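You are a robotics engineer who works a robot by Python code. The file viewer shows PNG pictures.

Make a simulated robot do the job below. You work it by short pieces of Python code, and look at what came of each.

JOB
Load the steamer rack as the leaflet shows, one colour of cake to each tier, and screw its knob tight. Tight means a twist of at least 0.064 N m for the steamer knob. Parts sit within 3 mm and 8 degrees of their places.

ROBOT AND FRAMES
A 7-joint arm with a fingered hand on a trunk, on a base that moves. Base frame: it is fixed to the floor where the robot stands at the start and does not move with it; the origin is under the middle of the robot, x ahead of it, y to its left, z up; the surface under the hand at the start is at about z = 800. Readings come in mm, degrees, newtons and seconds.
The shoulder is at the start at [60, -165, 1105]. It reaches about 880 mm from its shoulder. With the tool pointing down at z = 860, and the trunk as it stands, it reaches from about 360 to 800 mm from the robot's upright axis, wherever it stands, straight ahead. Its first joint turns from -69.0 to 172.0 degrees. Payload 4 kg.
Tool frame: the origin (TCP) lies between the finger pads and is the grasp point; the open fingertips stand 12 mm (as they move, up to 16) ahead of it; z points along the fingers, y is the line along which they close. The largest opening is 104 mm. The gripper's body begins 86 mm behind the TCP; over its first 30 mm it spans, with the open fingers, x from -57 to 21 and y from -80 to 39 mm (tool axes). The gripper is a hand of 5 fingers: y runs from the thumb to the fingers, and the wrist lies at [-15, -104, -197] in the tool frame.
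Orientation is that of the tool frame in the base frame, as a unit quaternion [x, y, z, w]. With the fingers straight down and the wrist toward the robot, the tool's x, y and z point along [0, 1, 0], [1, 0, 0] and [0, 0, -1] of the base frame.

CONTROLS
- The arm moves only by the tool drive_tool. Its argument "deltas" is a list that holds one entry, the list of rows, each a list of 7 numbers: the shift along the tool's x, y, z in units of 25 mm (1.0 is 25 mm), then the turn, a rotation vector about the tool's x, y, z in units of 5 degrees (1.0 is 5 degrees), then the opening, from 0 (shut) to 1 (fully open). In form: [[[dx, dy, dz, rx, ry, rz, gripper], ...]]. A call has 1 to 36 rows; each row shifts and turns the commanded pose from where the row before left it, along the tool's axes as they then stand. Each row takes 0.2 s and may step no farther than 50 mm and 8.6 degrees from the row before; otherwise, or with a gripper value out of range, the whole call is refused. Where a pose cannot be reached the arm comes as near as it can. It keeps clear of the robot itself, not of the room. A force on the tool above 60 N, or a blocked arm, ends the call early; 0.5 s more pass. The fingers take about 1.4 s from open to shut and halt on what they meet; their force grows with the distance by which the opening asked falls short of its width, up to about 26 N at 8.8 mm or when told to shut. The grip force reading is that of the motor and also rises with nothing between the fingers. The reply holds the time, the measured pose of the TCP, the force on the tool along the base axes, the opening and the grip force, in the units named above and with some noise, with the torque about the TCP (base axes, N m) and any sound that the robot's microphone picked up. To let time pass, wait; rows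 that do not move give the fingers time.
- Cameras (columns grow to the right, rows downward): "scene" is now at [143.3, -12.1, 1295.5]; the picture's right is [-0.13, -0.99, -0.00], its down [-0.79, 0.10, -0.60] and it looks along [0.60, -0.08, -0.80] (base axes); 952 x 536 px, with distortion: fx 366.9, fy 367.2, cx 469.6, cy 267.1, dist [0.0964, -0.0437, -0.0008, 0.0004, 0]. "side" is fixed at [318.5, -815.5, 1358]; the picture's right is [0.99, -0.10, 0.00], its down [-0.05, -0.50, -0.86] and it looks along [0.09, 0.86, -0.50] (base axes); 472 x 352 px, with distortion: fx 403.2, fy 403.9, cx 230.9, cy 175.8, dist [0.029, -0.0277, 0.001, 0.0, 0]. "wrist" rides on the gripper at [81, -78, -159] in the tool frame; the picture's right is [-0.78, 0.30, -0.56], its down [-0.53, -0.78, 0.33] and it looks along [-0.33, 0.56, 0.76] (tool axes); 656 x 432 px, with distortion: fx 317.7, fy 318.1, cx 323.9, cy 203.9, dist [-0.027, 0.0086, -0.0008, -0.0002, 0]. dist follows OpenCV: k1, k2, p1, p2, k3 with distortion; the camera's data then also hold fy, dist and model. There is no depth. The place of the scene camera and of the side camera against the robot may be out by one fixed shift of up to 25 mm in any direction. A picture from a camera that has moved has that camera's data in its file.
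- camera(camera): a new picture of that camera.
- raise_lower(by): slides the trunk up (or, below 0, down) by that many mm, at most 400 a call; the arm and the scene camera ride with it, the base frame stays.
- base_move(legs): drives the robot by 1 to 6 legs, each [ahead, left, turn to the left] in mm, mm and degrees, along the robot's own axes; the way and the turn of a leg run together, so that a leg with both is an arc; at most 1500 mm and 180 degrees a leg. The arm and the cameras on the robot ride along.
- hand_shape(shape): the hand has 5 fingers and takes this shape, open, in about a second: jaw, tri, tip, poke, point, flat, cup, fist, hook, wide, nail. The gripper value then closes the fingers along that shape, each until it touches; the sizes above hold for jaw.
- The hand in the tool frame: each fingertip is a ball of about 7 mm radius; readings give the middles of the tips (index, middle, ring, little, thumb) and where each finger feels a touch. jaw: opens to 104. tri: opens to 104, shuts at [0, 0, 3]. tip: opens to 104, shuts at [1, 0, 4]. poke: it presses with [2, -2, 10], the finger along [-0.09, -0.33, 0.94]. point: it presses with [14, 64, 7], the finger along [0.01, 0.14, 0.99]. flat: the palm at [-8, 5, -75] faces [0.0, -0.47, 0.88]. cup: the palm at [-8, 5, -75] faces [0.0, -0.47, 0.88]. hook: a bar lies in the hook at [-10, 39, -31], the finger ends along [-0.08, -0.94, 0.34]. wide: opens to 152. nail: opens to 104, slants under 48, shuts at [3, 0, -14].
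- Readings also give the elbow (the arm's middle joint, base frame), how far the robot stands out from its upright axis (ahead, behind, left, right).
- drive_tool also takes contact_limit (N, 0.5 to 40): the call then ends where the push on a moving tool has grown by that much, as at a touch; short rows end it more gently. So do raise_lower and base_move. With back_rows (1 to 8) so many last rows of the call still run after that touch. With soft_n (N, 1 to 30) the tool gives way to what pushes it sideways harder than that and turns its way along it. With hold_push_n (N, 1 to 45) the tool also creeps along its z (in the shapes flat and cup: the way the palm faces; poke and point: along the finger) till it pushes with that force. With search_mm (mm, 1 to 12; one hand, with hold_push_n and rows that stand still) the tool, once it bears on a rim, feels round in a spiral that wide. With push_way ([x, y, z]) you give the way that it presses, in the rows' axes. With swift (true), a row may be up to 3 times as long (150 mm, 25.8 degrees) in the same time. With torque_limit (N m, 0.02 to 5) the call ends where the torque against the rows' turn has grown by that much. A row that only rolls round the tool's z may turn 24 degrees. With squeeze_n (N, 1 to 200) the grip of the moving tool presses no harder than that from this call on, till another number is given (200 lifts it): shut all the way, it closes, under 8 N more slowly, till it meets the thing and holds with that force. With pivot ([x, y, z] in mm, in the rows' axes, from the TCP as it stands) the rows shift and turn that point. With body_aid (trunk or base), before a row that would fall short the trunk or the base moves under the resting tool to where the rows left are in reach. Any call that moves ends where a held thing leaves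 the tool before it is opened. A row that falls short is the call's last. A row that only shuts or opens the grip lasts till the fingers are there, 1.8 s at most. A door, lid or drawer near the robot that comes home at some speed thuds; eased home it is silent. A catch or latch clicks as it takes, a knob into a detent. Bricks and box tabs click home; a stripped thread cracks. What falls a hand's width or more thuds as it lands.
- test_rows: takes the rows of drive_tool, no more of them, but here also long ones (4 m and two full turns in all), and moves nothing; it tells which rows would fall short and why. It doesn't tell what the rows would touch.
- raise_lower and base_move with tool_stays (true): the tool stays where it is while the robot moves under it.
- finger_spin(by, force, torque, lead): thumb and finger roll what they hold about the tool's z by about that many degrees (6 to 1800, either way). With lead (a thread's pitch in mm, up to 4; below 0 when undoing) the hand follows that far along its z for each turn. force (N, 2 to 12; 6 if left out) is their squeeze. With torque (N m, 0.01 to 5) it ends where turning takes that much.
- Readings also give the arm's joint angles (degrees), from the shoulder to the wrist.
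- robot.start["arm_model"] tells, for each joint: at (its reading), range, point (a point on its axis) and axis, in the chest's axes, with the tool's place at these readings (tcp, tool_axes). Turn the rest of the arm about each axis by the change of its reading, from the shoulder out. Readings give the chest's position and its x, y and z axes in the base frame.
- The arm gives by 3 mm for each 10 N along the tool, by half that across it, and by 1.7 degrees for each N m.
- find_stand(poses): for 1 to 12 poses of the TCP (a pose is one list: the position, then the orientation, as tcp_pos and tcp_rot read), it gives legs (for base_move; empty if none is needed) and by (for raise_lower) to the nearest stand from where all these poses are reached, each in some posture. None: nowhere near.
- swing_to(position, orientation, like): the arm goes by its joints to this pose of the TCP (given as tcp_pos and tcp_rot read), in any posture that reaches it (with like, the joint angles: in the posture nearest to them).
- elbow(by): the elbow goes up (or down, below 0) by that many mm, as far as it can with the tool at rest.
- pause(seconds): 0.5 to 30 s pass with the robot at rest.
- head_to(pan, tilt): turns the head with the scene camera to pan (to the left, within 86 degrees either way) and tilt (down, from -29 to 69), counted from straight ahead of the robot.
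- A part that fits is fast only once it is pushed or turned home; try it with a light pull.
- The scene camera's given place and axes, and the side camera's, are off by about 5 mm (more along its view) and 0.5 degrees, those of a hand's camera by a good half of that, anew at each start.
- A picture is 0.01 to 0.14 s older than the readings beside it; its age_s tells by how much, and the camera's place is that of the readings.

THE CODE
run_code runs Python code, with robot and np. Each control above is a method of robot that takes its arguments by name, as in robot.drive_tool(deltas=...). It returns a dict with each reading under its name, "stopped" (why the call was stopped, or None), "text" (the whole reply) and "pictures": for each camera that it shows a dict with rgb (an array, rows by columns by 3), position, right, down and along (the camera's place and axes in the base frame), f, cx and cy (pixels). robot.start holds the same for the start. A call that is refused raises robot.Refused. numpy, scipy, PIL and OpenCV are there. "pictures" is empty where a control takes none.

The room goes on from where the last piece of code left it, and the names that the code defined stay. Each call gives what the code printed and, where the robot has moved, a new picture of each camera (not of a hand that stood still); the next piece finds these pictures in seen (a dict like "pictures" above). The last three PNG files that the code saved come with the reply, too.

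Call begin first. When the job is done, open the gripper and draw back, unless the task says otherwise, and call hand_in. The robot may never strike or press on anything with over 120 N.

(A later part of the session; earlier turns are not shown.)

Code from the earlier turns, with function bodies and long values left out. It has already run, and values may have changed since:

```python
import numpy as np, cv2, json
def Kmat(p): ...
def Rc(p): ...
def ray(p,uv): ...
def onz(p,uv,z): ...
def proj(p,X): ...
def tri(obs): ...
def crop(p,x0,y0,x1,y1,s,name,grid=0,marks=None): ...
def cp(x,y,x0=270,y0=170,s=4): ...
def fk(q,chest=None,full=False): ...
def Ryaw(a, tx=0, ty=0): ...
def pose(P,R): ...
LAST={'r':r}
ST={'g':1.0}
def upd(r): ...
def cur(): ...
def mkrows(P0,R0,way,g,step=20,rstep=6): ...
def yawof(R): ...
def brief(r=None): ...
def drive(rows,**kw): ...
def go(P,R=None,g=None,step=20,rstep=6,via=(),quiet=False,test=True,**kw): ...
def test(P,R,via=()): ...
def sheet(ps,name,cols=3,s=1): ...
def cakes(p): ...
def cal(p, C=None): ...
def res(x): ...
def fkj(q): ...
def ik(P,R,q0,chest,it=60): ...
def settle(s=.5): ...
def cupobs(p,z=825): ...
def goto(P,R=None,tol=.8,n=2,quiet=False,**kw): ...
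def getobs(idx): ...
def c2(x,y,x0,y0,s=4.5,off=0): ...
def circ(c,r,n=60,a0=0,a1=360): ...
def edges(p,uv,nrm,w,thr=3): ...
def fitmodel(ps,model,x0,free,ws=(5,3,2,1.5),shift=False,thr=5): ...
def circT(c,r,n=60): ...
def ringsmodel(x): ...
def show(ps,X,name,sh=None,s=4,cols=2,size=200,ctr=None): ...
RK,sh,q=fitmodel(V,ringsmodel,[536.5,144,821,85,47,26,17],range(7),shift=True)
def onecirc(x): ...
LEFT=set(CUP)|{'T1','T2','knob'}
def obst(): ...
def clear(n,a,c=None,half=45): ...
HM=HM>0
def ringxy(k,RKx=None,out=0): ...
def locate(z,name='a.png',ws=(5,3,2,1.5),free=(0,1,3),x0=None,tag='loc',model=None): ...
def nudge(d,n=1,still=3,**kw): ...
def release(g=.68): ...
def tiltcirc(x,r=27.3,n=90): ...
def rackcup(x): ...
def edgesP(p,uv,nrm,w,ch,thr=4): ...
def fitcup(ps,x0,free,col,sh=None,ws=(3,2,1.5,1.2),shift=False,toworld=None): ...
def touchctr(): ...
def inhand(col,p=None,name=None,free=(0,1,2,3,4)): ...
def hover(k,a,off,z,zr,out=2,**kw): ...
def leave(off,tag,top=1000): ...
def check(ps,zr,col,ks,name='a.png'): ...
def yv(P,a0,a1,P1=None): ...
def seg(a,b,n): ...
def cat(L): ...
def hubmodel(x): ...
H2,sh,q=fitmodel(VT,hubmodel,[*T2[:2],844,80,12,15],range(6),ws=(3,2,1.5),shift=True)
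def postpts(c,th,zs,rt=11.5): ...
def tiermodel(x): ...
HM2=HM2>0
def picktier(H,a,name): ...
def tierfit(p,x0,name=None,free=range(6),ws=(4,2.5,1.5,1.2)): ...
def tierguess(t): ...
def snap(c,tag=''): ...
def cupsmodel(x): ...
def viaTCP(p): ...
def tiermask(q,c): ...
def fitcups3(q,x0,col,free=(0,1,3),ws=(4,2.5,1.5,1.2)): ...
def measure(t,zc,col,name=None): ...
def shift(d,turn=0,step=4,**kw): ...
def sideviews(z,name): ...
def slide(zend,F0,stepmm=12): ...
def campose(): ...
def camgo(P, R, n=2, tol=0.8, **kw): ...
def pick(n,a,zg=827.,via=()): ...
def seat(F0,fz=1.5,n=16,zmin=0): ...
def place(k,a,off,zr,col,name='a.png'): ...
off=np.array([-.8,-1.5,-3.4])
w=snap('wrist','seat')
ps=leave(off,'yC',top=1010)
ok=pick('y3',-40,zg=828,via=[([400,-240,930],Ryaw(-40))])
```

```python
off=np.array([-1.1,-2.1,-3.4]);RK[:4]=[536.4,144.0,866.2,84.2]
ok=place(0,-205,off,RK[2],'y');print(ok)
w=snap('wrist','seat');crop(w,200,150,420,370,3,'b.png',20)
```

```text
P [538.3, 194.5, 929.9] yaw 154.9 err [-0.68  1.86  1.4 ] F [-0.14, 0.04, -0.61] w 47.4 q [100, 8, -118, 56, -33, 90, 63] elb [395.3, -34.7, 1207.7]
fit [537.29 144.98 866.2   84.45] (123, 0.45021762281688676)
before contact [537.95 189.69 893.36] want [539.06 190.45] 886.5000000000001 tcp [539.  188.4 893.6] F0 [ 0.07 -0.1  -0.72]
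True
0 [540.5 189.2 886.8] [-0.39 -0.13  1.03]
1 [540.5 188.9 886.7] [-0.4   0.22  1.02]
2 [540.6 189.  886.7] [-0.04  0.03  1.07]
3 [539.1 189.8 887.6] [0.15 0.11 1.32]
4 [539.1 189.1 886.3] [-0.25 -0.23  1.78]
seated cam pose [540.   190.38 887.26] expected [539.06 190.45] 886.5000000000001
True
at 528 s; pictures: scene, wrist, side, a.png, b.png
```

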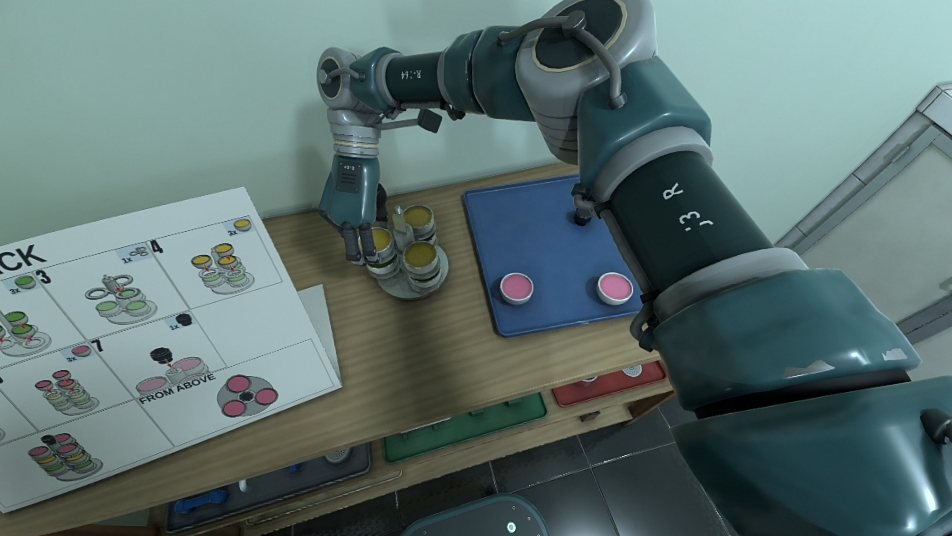

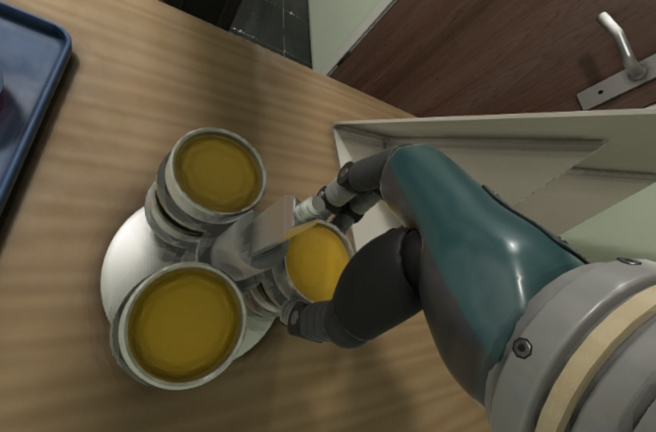

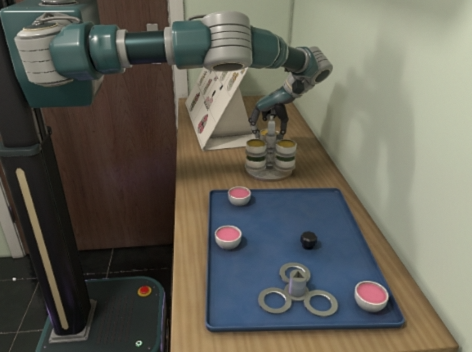

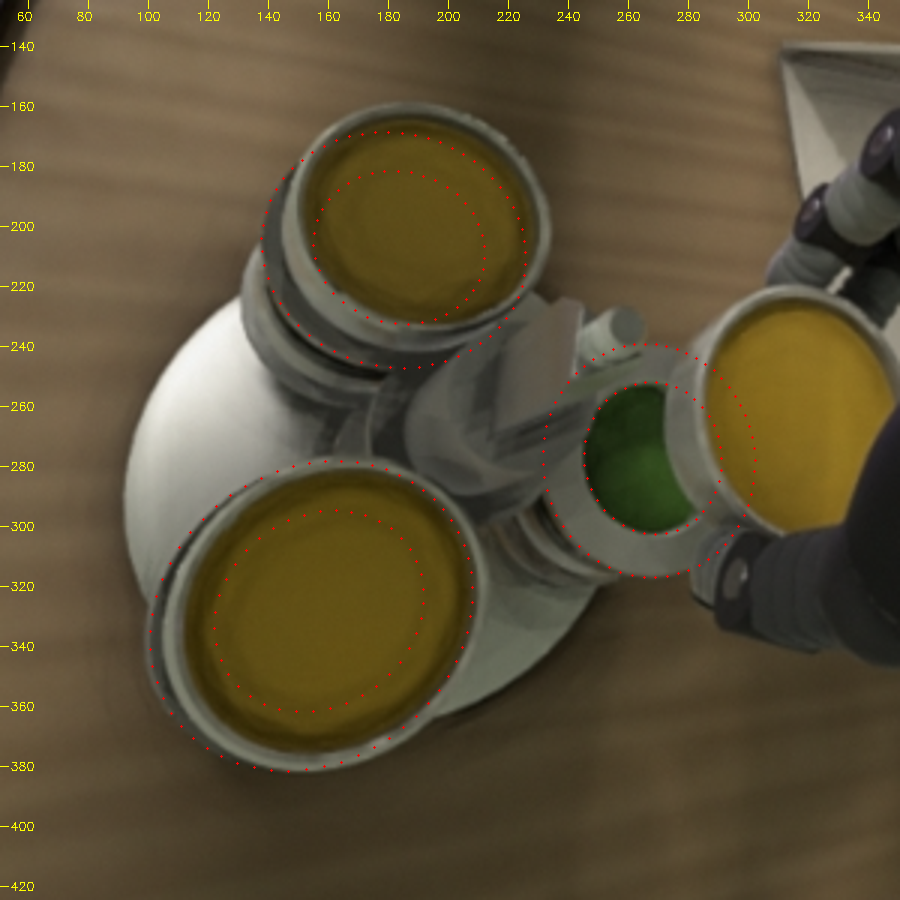

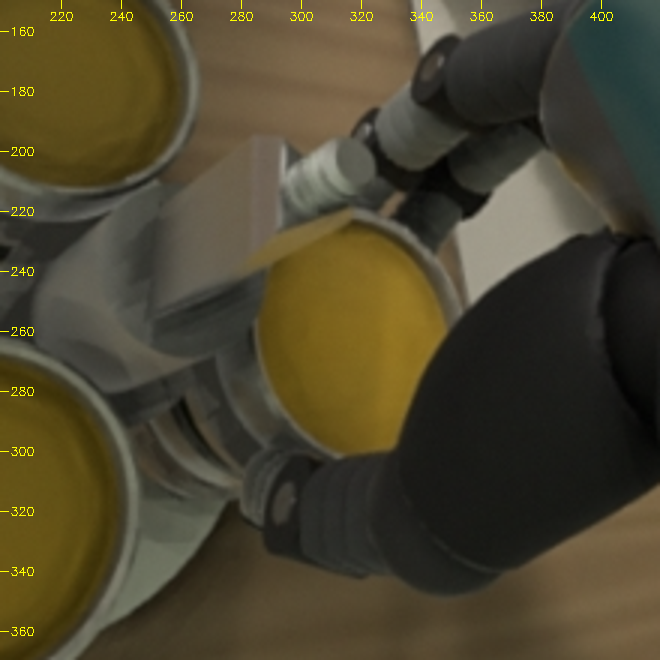

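```python
ps=leave(off,'yA',top=1015)
v=yv([470,0,1015],-205,-10,[470,20,1000])
goto(*v[-1],via=[([470,0,1015],Ryaw(-205))]+v[:-1],n=0)
ps.append(snap('wrist','yA2'))
def check3(ps,zr,col,name='a.png'):
    VT=[cal(p) for p in ps];sh=[];xs=[]
    for v in VT:
        v['mask']=HM;x,q=fitcups3(v,[*RK[:2],zr+24,RK[3]],col);xs.append(x)
    xm=np.mean(xs,0);print('cups centre/angle',xs)
    sh=[proj(v,x[:3])-proj(v,xm[:3]) for v,x in zip(VT,xs)];XX=[]
    m=RK.copy();m[:2]=xm[:2];m[3]=84.5
    for k in range(3):
        c,_,q,X=fitcup(VT,[*ringxy(k,m),zr+24,0,0,24.45],[0,1],col,sh=sh,ws=(3,2))
        c,_,q,X=fitcup(VT,c,range(5),col,sh=sh,ws=(2,1.5,1.2));XX.append(X)
        print(' cup',k,'off',c[:2]-ringxy(k,m),'h',round(c[2]-zr,1),'tilt',c[3:5],q)
    if name: show(VT,np.vstack(XX),name,sh,s=2.4,cols=3,size=250,ctr=[*RK[:2],zr+20])
check3(ps,RK[2],'y')
def picktier(H,a,name):
    R=Ryaw(a)
    if not goto([*H[:2],885],R,g=.48,n=0,via=[([*H[:2],930],R)]): return False
    q=cal(snap('wrist','pretier'));q['mask']=HM2
    c,_,qq=fitmodel([q],tiermodel,[*H[:4],0,0],[0,1,3],ws=(4,2.5,1.5));print('tier',c,qq)
    show([q],tiermodel(c)[0],name,s=3,size=260,cols=1)
    if np.linalg.norm(c[:2]-H[:2])>4: return False
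    xy=c[:2]+(R@[1,.7,0])[:2]
    if not camgo([*xy,855],R,step=6,n=1): return False
    if not camgo([*xy,840],R,step=4,contact_limit=3,n=1,tol=1.2): return False
    ST['g']=0.;r=drive([[0,0,0,0,0,0,0.]],squeeze_n=10);r=settle(1)
    print('grip',r['grip_width'],r['grasp_force'],r.get('touch'),r['tcp_pos'],r['mean force'])
    return True
ok=picktier(H2,-36,'b.png')
if ok and touchctr() is not None:
    w=snap('wrist','tiergrip');t0=tierfit(w,[*H2[:4],0,0])
    go(cur()[0]+[0,0,45],step=6,quiet=True);r=settle(1);print(r['mean force'],r['touch'])
    LEFT.discard('T2')
    w=snap('wrist','tierlift');t2=tierfit(w,[*(w['P']+w['R']@t0['top']),yawof(w['R'])+t0['rel'],0,0],'c.png')
```

```text
released 74.7 None [0.19, -0.21, 0.21] [539.2, 189.3, 886.0]
P [470.0, 18.1, 1001.0] yaw -10.0 err [ 0.  -1.9  1. ] F [0.02, 0.08, -0.17] w 74.7 q [127, 52, -125, 132, -115, 71, -86] elb [245.1, -259.9, 1288.5]
cups centre/angle [array([537.71, 145.1 , 890.2 ,  82.74]), array([538.54, 145.11, 890.2 ,  83.45]), array([536.06, 143.65, 890.2 ,  83.42])]
 cup 0 off [0.5  0.07] h 23.8 tilt [-0.94 -0.78] (193, 0.18)
 cup 1 off [-0.04  0.88] h 24.2 tilt [ 2.41 -0.64] (269, 0.28)
 cup 2 off [-0.84 -1.14] h 24.7 tilt [-0.03 -0.11] (272, 0.17)
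P [503.3, -314.6, 883.5] yaw -35.8 err [ 1.09  1.09 -1.5 ] F [0.08, -0.67, 0.08] w 49.6 q [106, 85, -121, 103, -128, 57, -111] elb [107.5, -341.1, 1169.5]
tier [ 500.6  -316.32  844.3    80.26    0.      0.  ] (305, 0.26503238880577007)
grip 22.5 7.0 [[5.4, 13.2, 4.0], [-7.2, 13.1, 3.9], None, None, [-0.9, -14.4, 3.2]] [501.9, -314.8, 840.3] [0.13, 0.26, 0.04]
tier [ 501.15 -315.84  843.6    80.14   -0.53    0.1 ] (227, 0.23539087029957162) top in tool [-1.29 -0.23 -3.47] bottom in tool [-1.43 -0.02 38.53] yaw rel 116.29
[0.03, -0.08, -1.45] [[6.2, 13.4, 3.8], [-6.8, 14.2, 4.3], None, None, [-0.3, -14.9, 3.3]]
tier [ 501.27 -316.84  889.6    79.18    0.68   -0.38] (214, 0.2261463531799089) top in tool [-1.53  0.07 -3.5 ] bottom in tool [-0.72  0.03 38.49] yaw rel 115.46
at 562 s; pictures: scene, wrist, side, a.png, b.png, c.png
```

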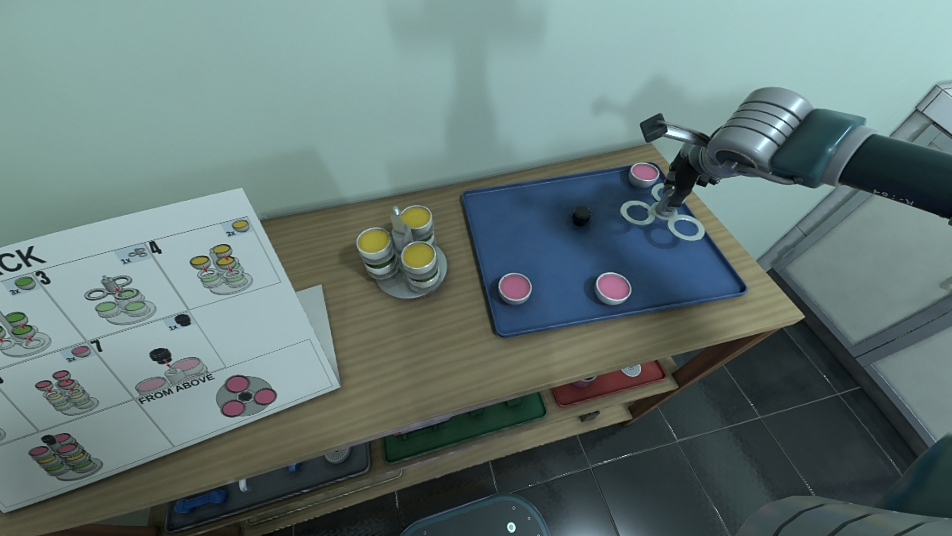

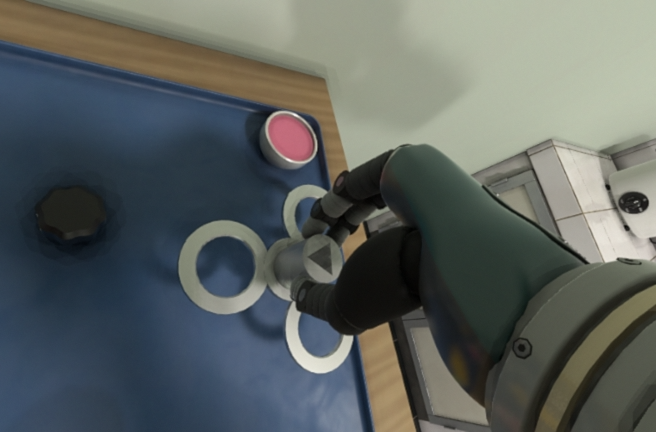

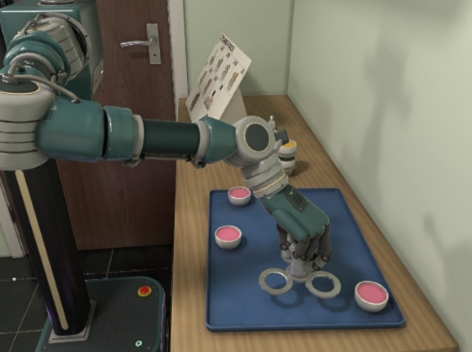

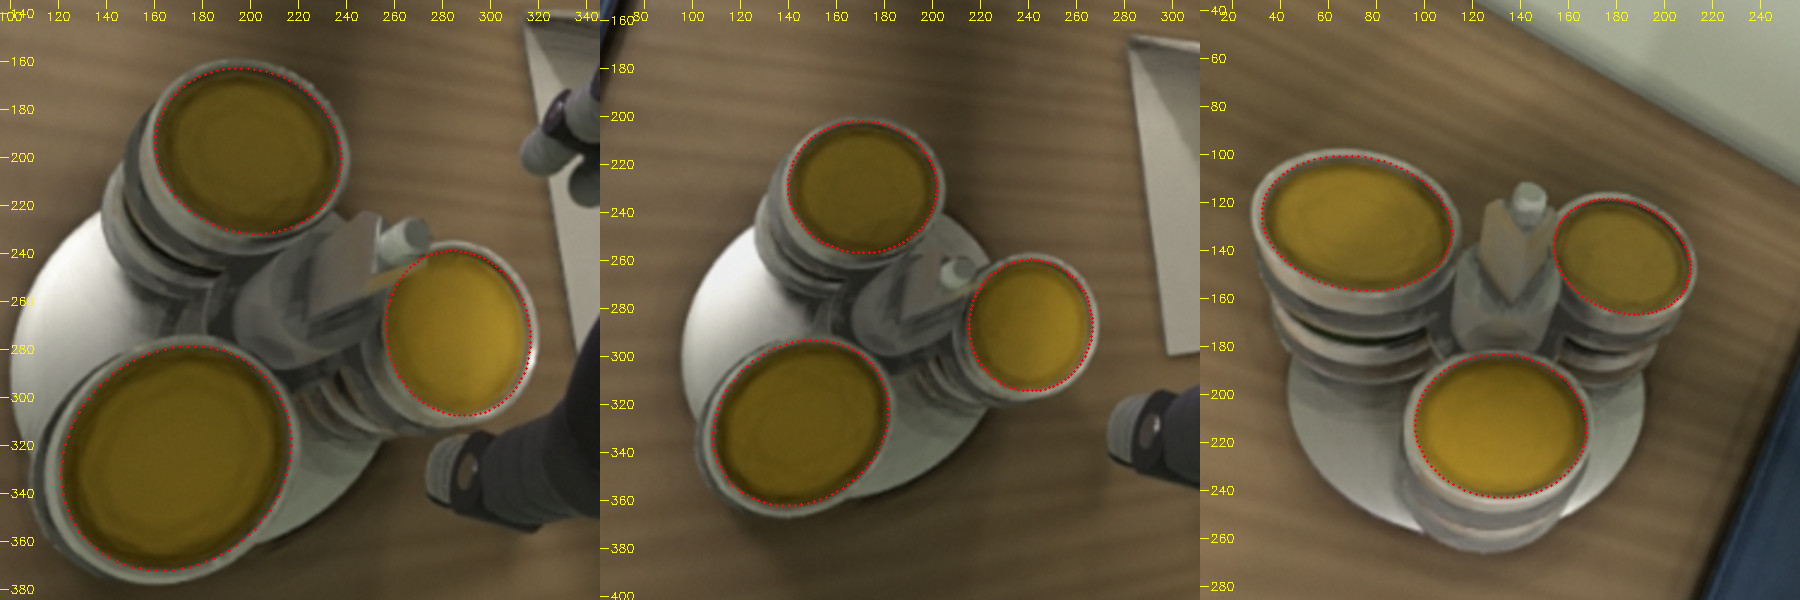

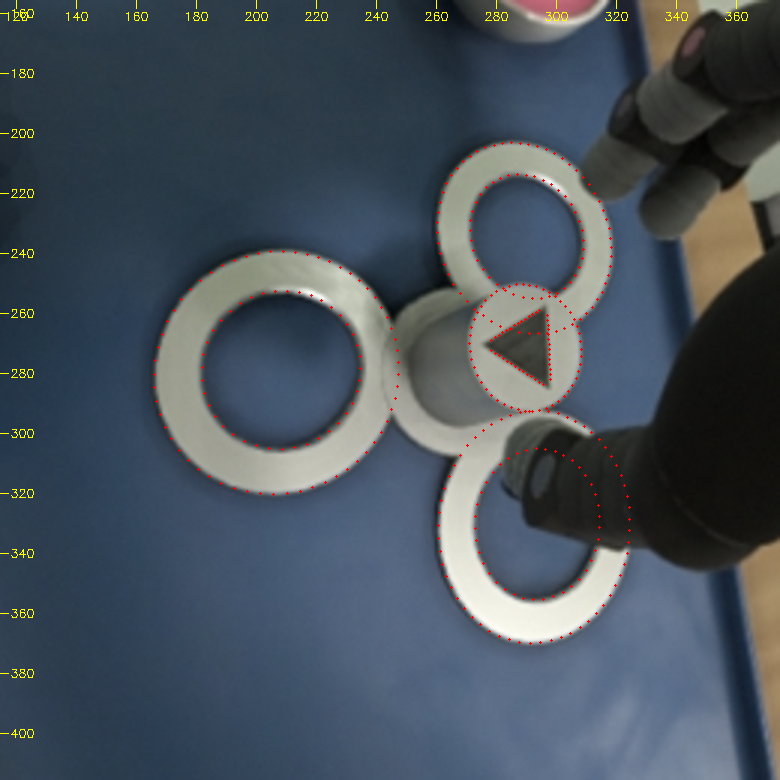

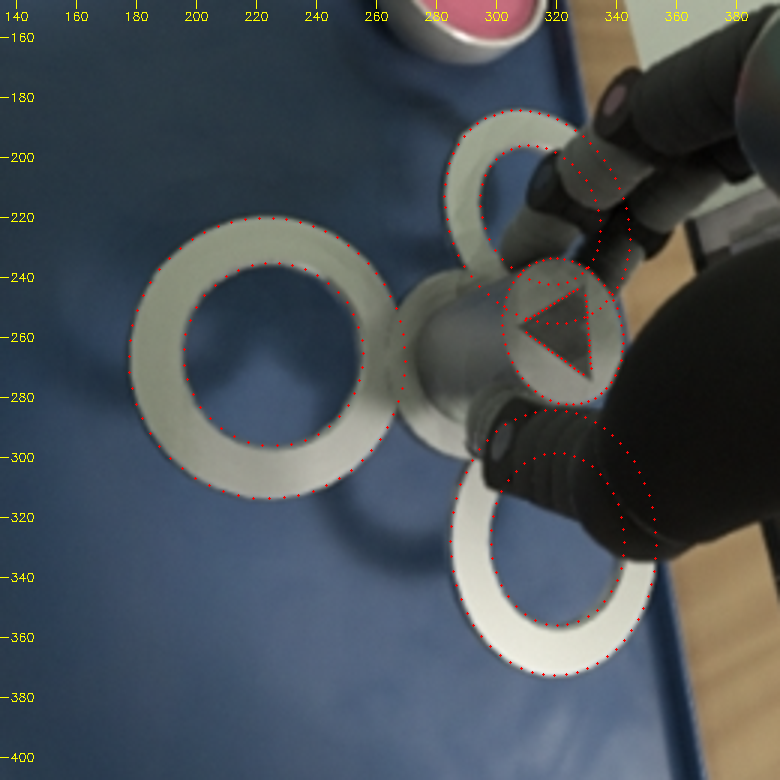

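```python
a=84.5-t2['rel'];R=Ryaw(a);xy=RK[:2]-(R@t2['bot'])[:2];print(a)
P0=cur()[0]
goto([*xy,1035],R,via=[([P0[0],P0[1],960],Ryaw(-36)),([530,0,1035],R)],step=15,rstep=4,n=0)
t2,d,dy,bot=measure(t2,890.2,'y')
print(shift([*d,966-bot[2]],(84.5-t2['c'][3])*.7,contact_limit=3))
for i in range(5):
    t2,d,dy,bot=measure(t2,890.2,'y','a.png')
    if np.linalg.norm(d)<.7: break
    shift([*d*.7,0],(84.5-t2['c'][3])*.5)
sideviews(965,'b.png')
```

```text
-30.958019994969504
P [537.2, 144.5, 1035.6] yaw -31.2 err [ 0.46 -0.13  0.6 ] F [0.41, -0.5, -1.42] w 22.7 q [110, 24, -101, 107, -108, 96, -68] elb [362.2, -123.4, 1271.6]
tier [ 535.23  143.38 1040.56   83.32   -0.06    0.04] (222, 0.25604209360817054) top in tool [-1.45 -0.48 -3.42] bottom in tool [-1.59 -0.46 38.58] yaw rel 114.41
  rack [536.7  143.17 890.2   83.67] (109, 0.19) bottom [535.21 143.34 998.56] need [ 1.49 -0.17] turn 0.35 | tcp [537.2, 144.5, 1035.6]
None
tier [ 536.33  143.02 1007.52   86.36    0.3     0.51] (204, 0.2313264950250754) top in tool [-1.98 -0.19 -3.66] bottom in tool [-2.19 -0.42 38.34] yaw rel 116.96
  rack [535.28 144.8  890.2   83.48] (90, 0.2) bottom [535.95 143.24 965.53] need [-0.67  1.55] turn -2.88 | tcp [538.6, 143.5, 1003.1]
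tier [ 537.98  143.57 1007.6    84.46    0.2     0.08] (204, 0.21296381908756384) top in tool [-1.58 -0.13 -3.69] bottom in tool [-1.8  -0.4  38.31] yaw rel 115.60
  rack [536.57 144.17 890.2   83.46] (92, 0.28) bottom [537.93 143.71 965.6 ] need [-1.35  0.45] turn -1.01 | tcp [539.5, 144.4, 1004.2]
tier [ 537.48  144.04 1007.69   84.5     0.22    0.07] (204, 0.23390447144162843) top in tool [-1.62 -0.13 -3.68] bottom in tool [-1.83 -0.4  38.32] yaw rel 115.62
  rack [536.67 144.17 890.2   83.37] (88, 0.24) bottom [537.43 144.19 965.69] need [-0.76 -0.03] turn -1.13 | tcp [539.0, 144.8, 1004.3]
tier [ 535.67  144.2  1006.65   83.44   -0.2    -0.07] (207, 0.26330938298116435) top in tool [-1.28 -0.34 -3.66] bottom in tool [-1.63 -0.35 38.34] yaw rel 114.53
  rack [535.59 144.35 890.2   83.48] (90, 0.26) bottom [535.72 144.06 964.65] need [-0.13  0.29] turn 0.04 | tcp [537.8, 144.9, 1002.3]
at 577 s; pictures: scene, wrist, side, a.png, b.png
```

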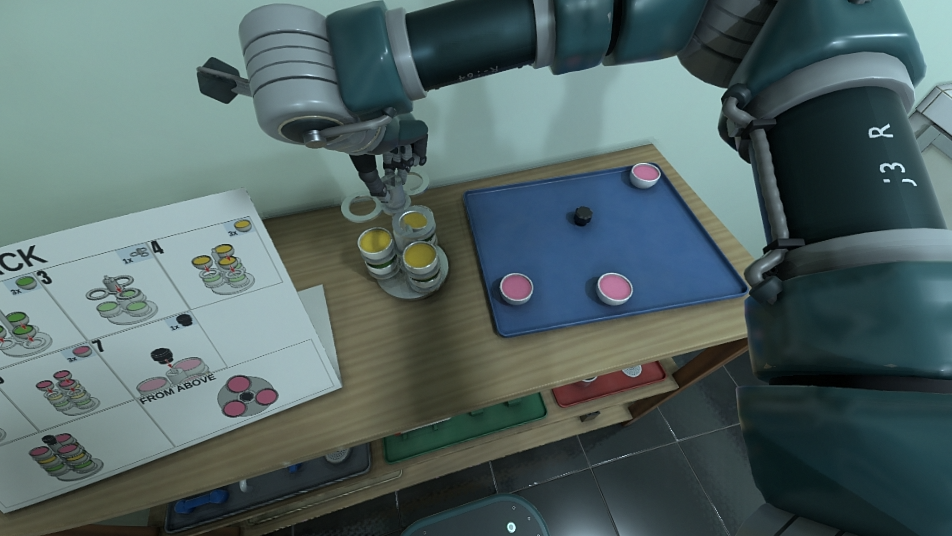

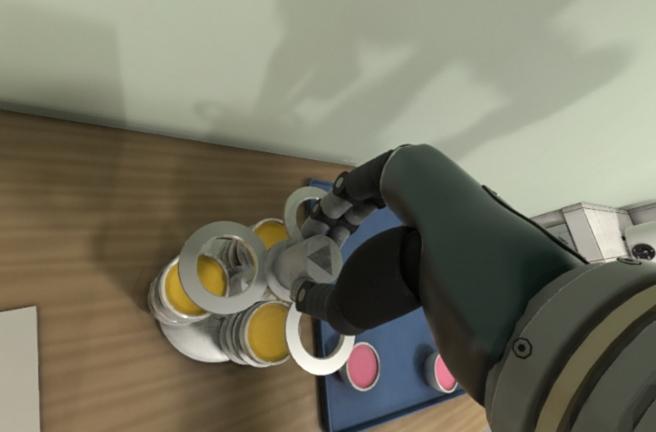

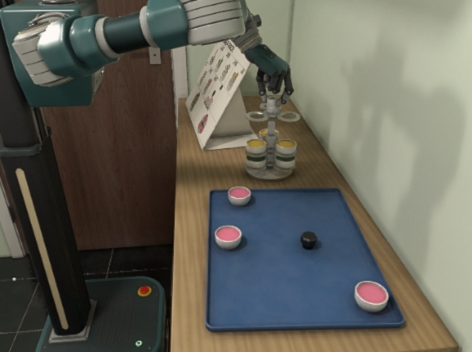

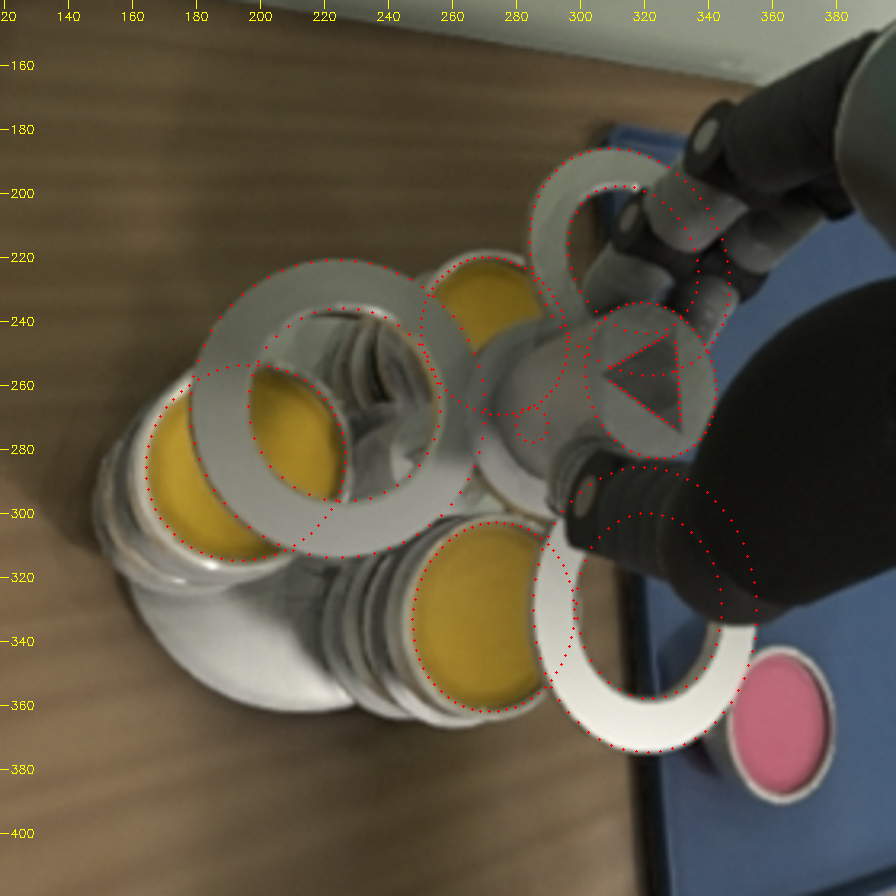

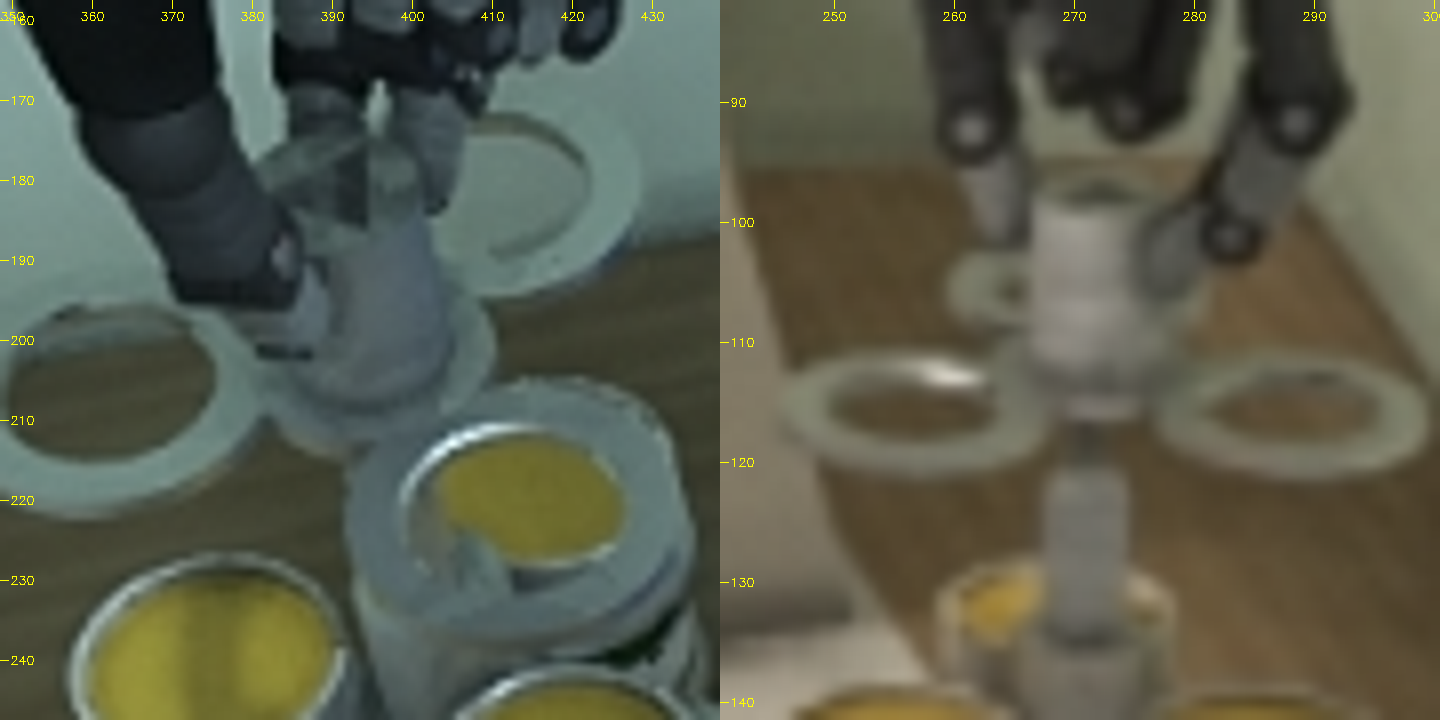

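```python
F0=np.array(settle(1)['mean force']);print(F0)
s_=shift([*d*.5,-5],.5,step=1.5,contact_limit=2.5)
t2,d,dy,bot=measure(t2,890.2,'y')
if not s_:
    s_=shift([*d*.5,-10],step=1,contact_limit=2.5);print(s_,np.array(LAST['r']['mean force'])-F0)
    t2,d,dy,bot=measure(t2,890.2,'y','a.png')
if not s_:
    s_=shift([*d*.4,-15],step=1,contact_limit=2.5);print(s_,np.array(LAST['r']['mean force'])-F0)
    t2,d,dy,bot=measure(t2,890.2,'y','a.png')
if not s_:
    slide(944,F0)
    t2,d,dy,bot=measure(t2,890.2,'y','a.png')
sideviews(930,'b.png')
```

```text
[ 0.37 -0.11 -1.27]
tier [535.13 144.28 999.62  83.77   0.42  -0.68] (210, 0.2500790820788876) top in tool [-2.   -0.14 -3.11] bottom in tool [-1.55  0.02 38.89] yaw rel 114.55
  rack [535.92 144.3  890.2   83.4 ] (86, 0.22) bottom [535.64 144.59 957.62] need [ 0.28 -0.29] turn -0.37 | tcp [537.1, 146.5, 996.4]
None [-0.35  0.17 -0.16]
tier [534.82 143.27 991.01  83.73   0.29  -0.65] (204, 0.22703699567984542) top in tool [-2.09 -0.05 -2.92] bottom in tool [-1.73  0.2  39.07] yaw rel 114.54
  rack [535.85 144.09 890.2   83.44] (84, 0.28) bottom [535.29 143.48 949.01] need [0.55 0.61] turn -0.29 | tcp [537.2, 145.0, 987.3]
None [-0.38  0.04 -0.46]
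tier [536.76 142.66 975.49  84.57   0.94   0.2 ] (209, 0.23940604245308617) top in tool [-2.34  0.4  -3.19] bottom in tool [-1.91 -0.24 38.8 ] yaw rel 115.30
  rack [537.5  143.88 890.2   83.3 ] (81, 0.31) bottom [536.61 143.35 933.5 ] need [0.89 0.53] turn -1.26 | tcp [536.5, 145.4, 974.5]
[536.9 145.8 960.7] [-0.05  0.42 -0.62] [0.02, -0.01, 0.03] 
[536.9 145.9 949.2] [ 0.18 -1.25 -0.03] [0.01, -0.01, 0.01] 
[538.  145.4 946.6] [-0.3  -0.03 -0.32] [0.01, -0.01, -0.02] 
[537.3 145.2 944.1] [0.13 0.33 2.13] [-0.01, -0.02, 0.02] 
[537.6 145.6 944.1] [-0.45 -0.14  0.93] [-0.01, -0.01, 0.04] STOP
tier [535.77 143.81 947.74  83.73  -0.9   -0.02] (190, 0.25524547630079675) top in tool [-1.89 -0.17 -3.81] bottom in tool [-2.54 -0.01 38.19] yaw rel 114.47
  rack [537.26 143.62 890.2   82.87] (23, 0.16) bottom [535.78 143.15 905.75] need [1.48 0.48] turn -0.86 | tcp [537.6, 145.6, 944.1]
at 596 s; pictures: scene, wrist, side, a.png, b.png
```

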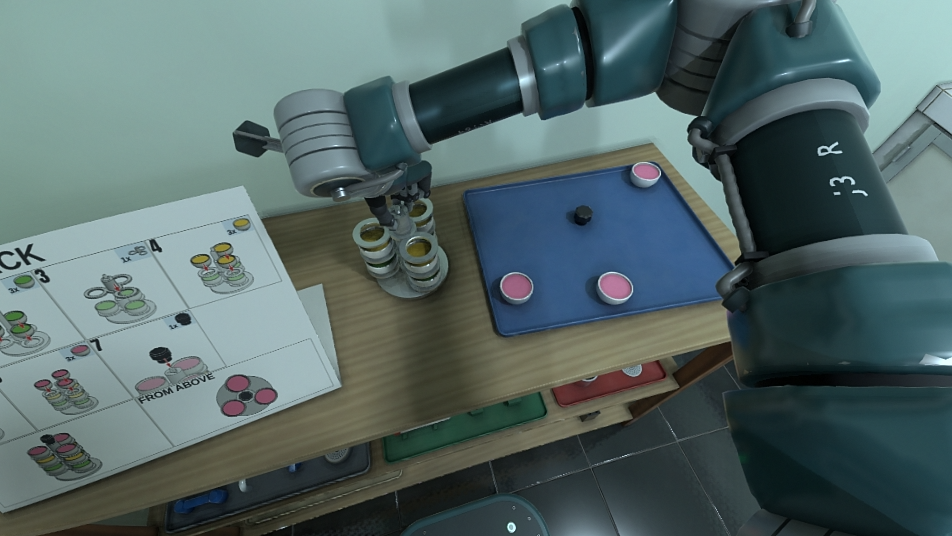

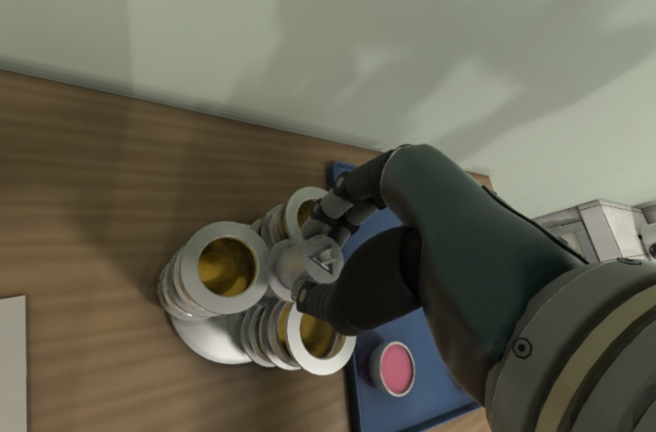

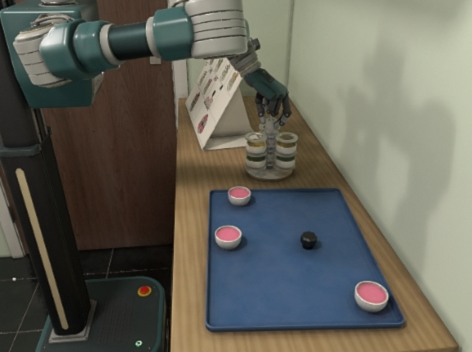

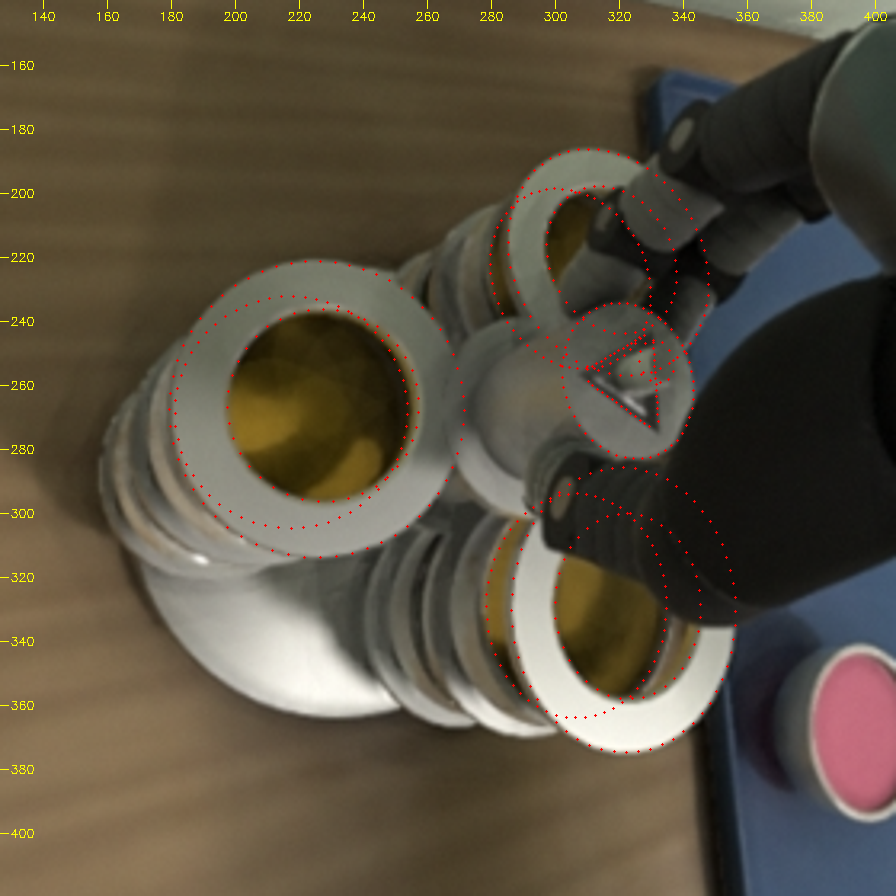

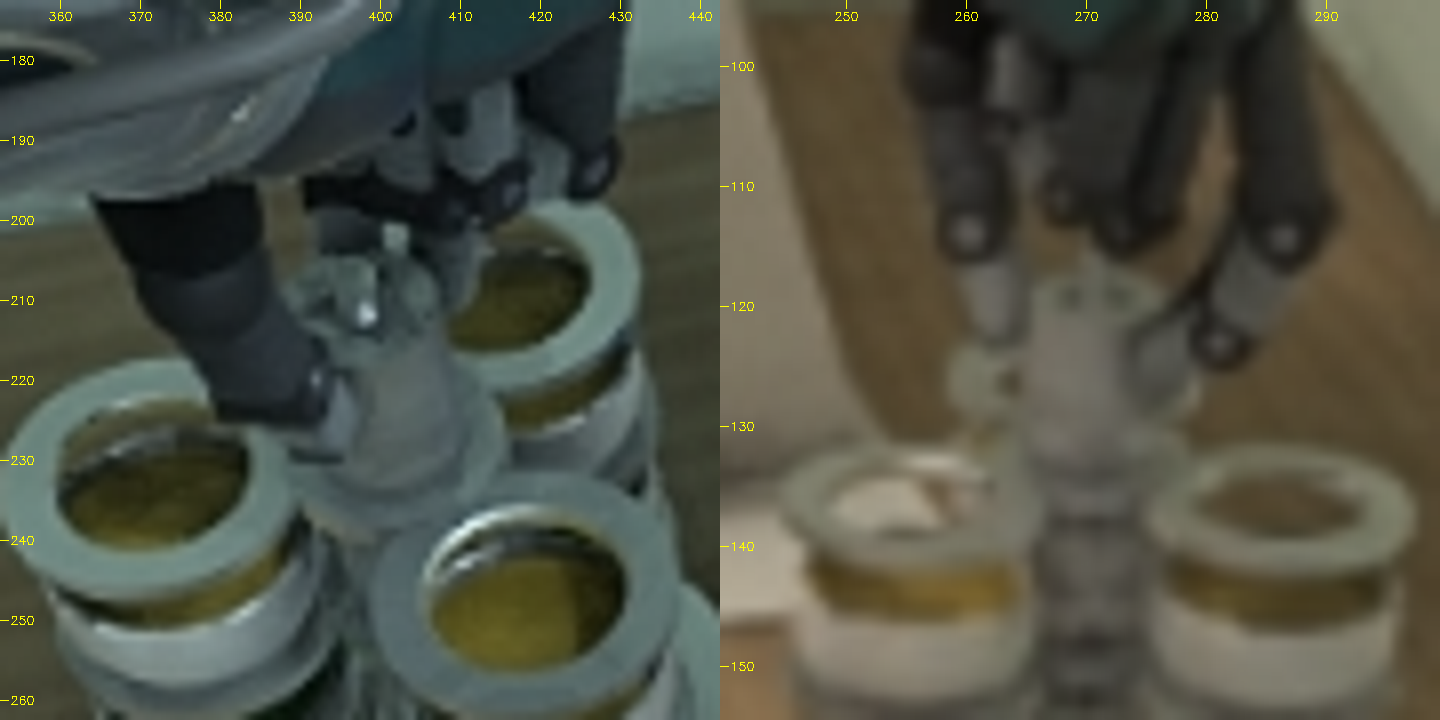

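```python
shift([0,0,0],.8)
for i in range(4):
    r=nudge([0,0,-.7],still=1);F=np.array(r['mean force'])-F0;print(cur()[0],F)
    if F[2]>2.3: break
release(.52)
P,R=cur()
goto(P+[0,0,40],step=5,contact_limit=3,n=0,quiet=True);ps=[snap('wrist','t2a')]
goto(P+[0,0,80],step=8,n=0);ps.append(snap('wrist','t2b'))
goto([480,30,1020],Ryaw(-10),n=0);ps.append(snap('wrist','t2c'))
VT=[cal(p) for p in ps]
for v in VT: v['mask']=HM
R3,sh,q=fitmodel(VT,ringsmodel,[*RK[:2],908.6,*RK[3:]],[0,1,2,3],ws=(4,2.5,1.5),shift=True);print(R3,sh,q)
show(VT,ringsmodel(R3)[0],'a.png',sh,s=2.5,cols=3,size=240)
RK[:4]=[536.4,143.8,908.7,R3[3]]
ok=pick('p2',-10,via=[([440,-10,930],Ryaw(-10))])
if ok:
    ih=inhand('p',name='b.png')
    P0=cur()[0]
    hover(2,35,ih[0],1015,RK[2],out=4,via=[([P0[0],P0[1]-10,950],Ryaw(-10)),([500,0,1015],Ryaw(5))],step=15,rstep=5,n=0)
    xx=locate(RK[2],'c.png');ih2=inhand('p')
```

```text
[537.6 145.2 944. ] [-0.62  0.79  2.63]
released 53.1 None [0.16, 0.48, 0.08] [536.5, 144.6, 942.4]
P [536.3, 142.0, 1022.6] yaw -29.9 err [-0.2 -2.6  0.2] F [-0.15, -0.28, -0.1] w 53.1 q [110, 24, -103, 108, -109, 94, -69] elb [363.2, -123.5, 1266.0]
P [480.6, 31.5, 1020.9] yaw -10.0 err [0.6 1.5 0.9] F [-0.24, -0.06, -0.13] w 53.1 q [112, 53, -104, 129, -114, 82, -92] elb [263.9, -262.0, 1239.5]
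[535.84 142.45 909.07  84.84  46.05  29.15  19.  ] [[ 1.23 -0.24]
 [-1.74 -0.67]
 [-2.58 -0.28]] (587, 0.2898935821842271)
clearance 99
P [431.7, -17.2, 869.3] yaw -9.8 err [-2.28 -0.22 -0.7 ] F [0.02, 0.27, 0.1] w 70.6 q [92, 64, -116, 136, -146, 73, -83] elb [227.2, -299.0, 1171.5]
cup [433.28 -16.54] vs [433.98 -16.98] (92, 0.13)
grip 47.4 6.2 [[7.7, 25.5, 4.7], [-6.7, 25.4, 4.3], None, None, [0.0, -27.3, 2.9]] [434.3, -16.6, 826.9] [432.6  -16.12 826.26]
lifted [-0.07, 0.05, -0.46] 47.8 [-1.01 -0.31]
in hand: level fit [-0.42 -0.05 -3.3 ] (60, 0.23) free fit [-0.67  0.09 -3.32  0.18 -2.47] (62, 0.08)
P [577.1, 119.2, 1016.3] yaw 35.0 err [0.03 3.82 1.3 ] F [0.09, 0.05, -0.59] w 46.9 q [104, 42, -100, 103, -98, 54, -149] elb [315.6, -216.5, 1226.8]
fit [536.93 142.55 908.7   84.88] (249, 0.2569836275977515)
in hand: level fit [-0.14 -0.55 -3.3 ] (61, 0.28) free fit [-1.3   0.89 -0.41 -2.92 -0.84] (62, 0.07)
at 628 s; pictures: scene, wrist, side, a.png, b.png, c.png
```

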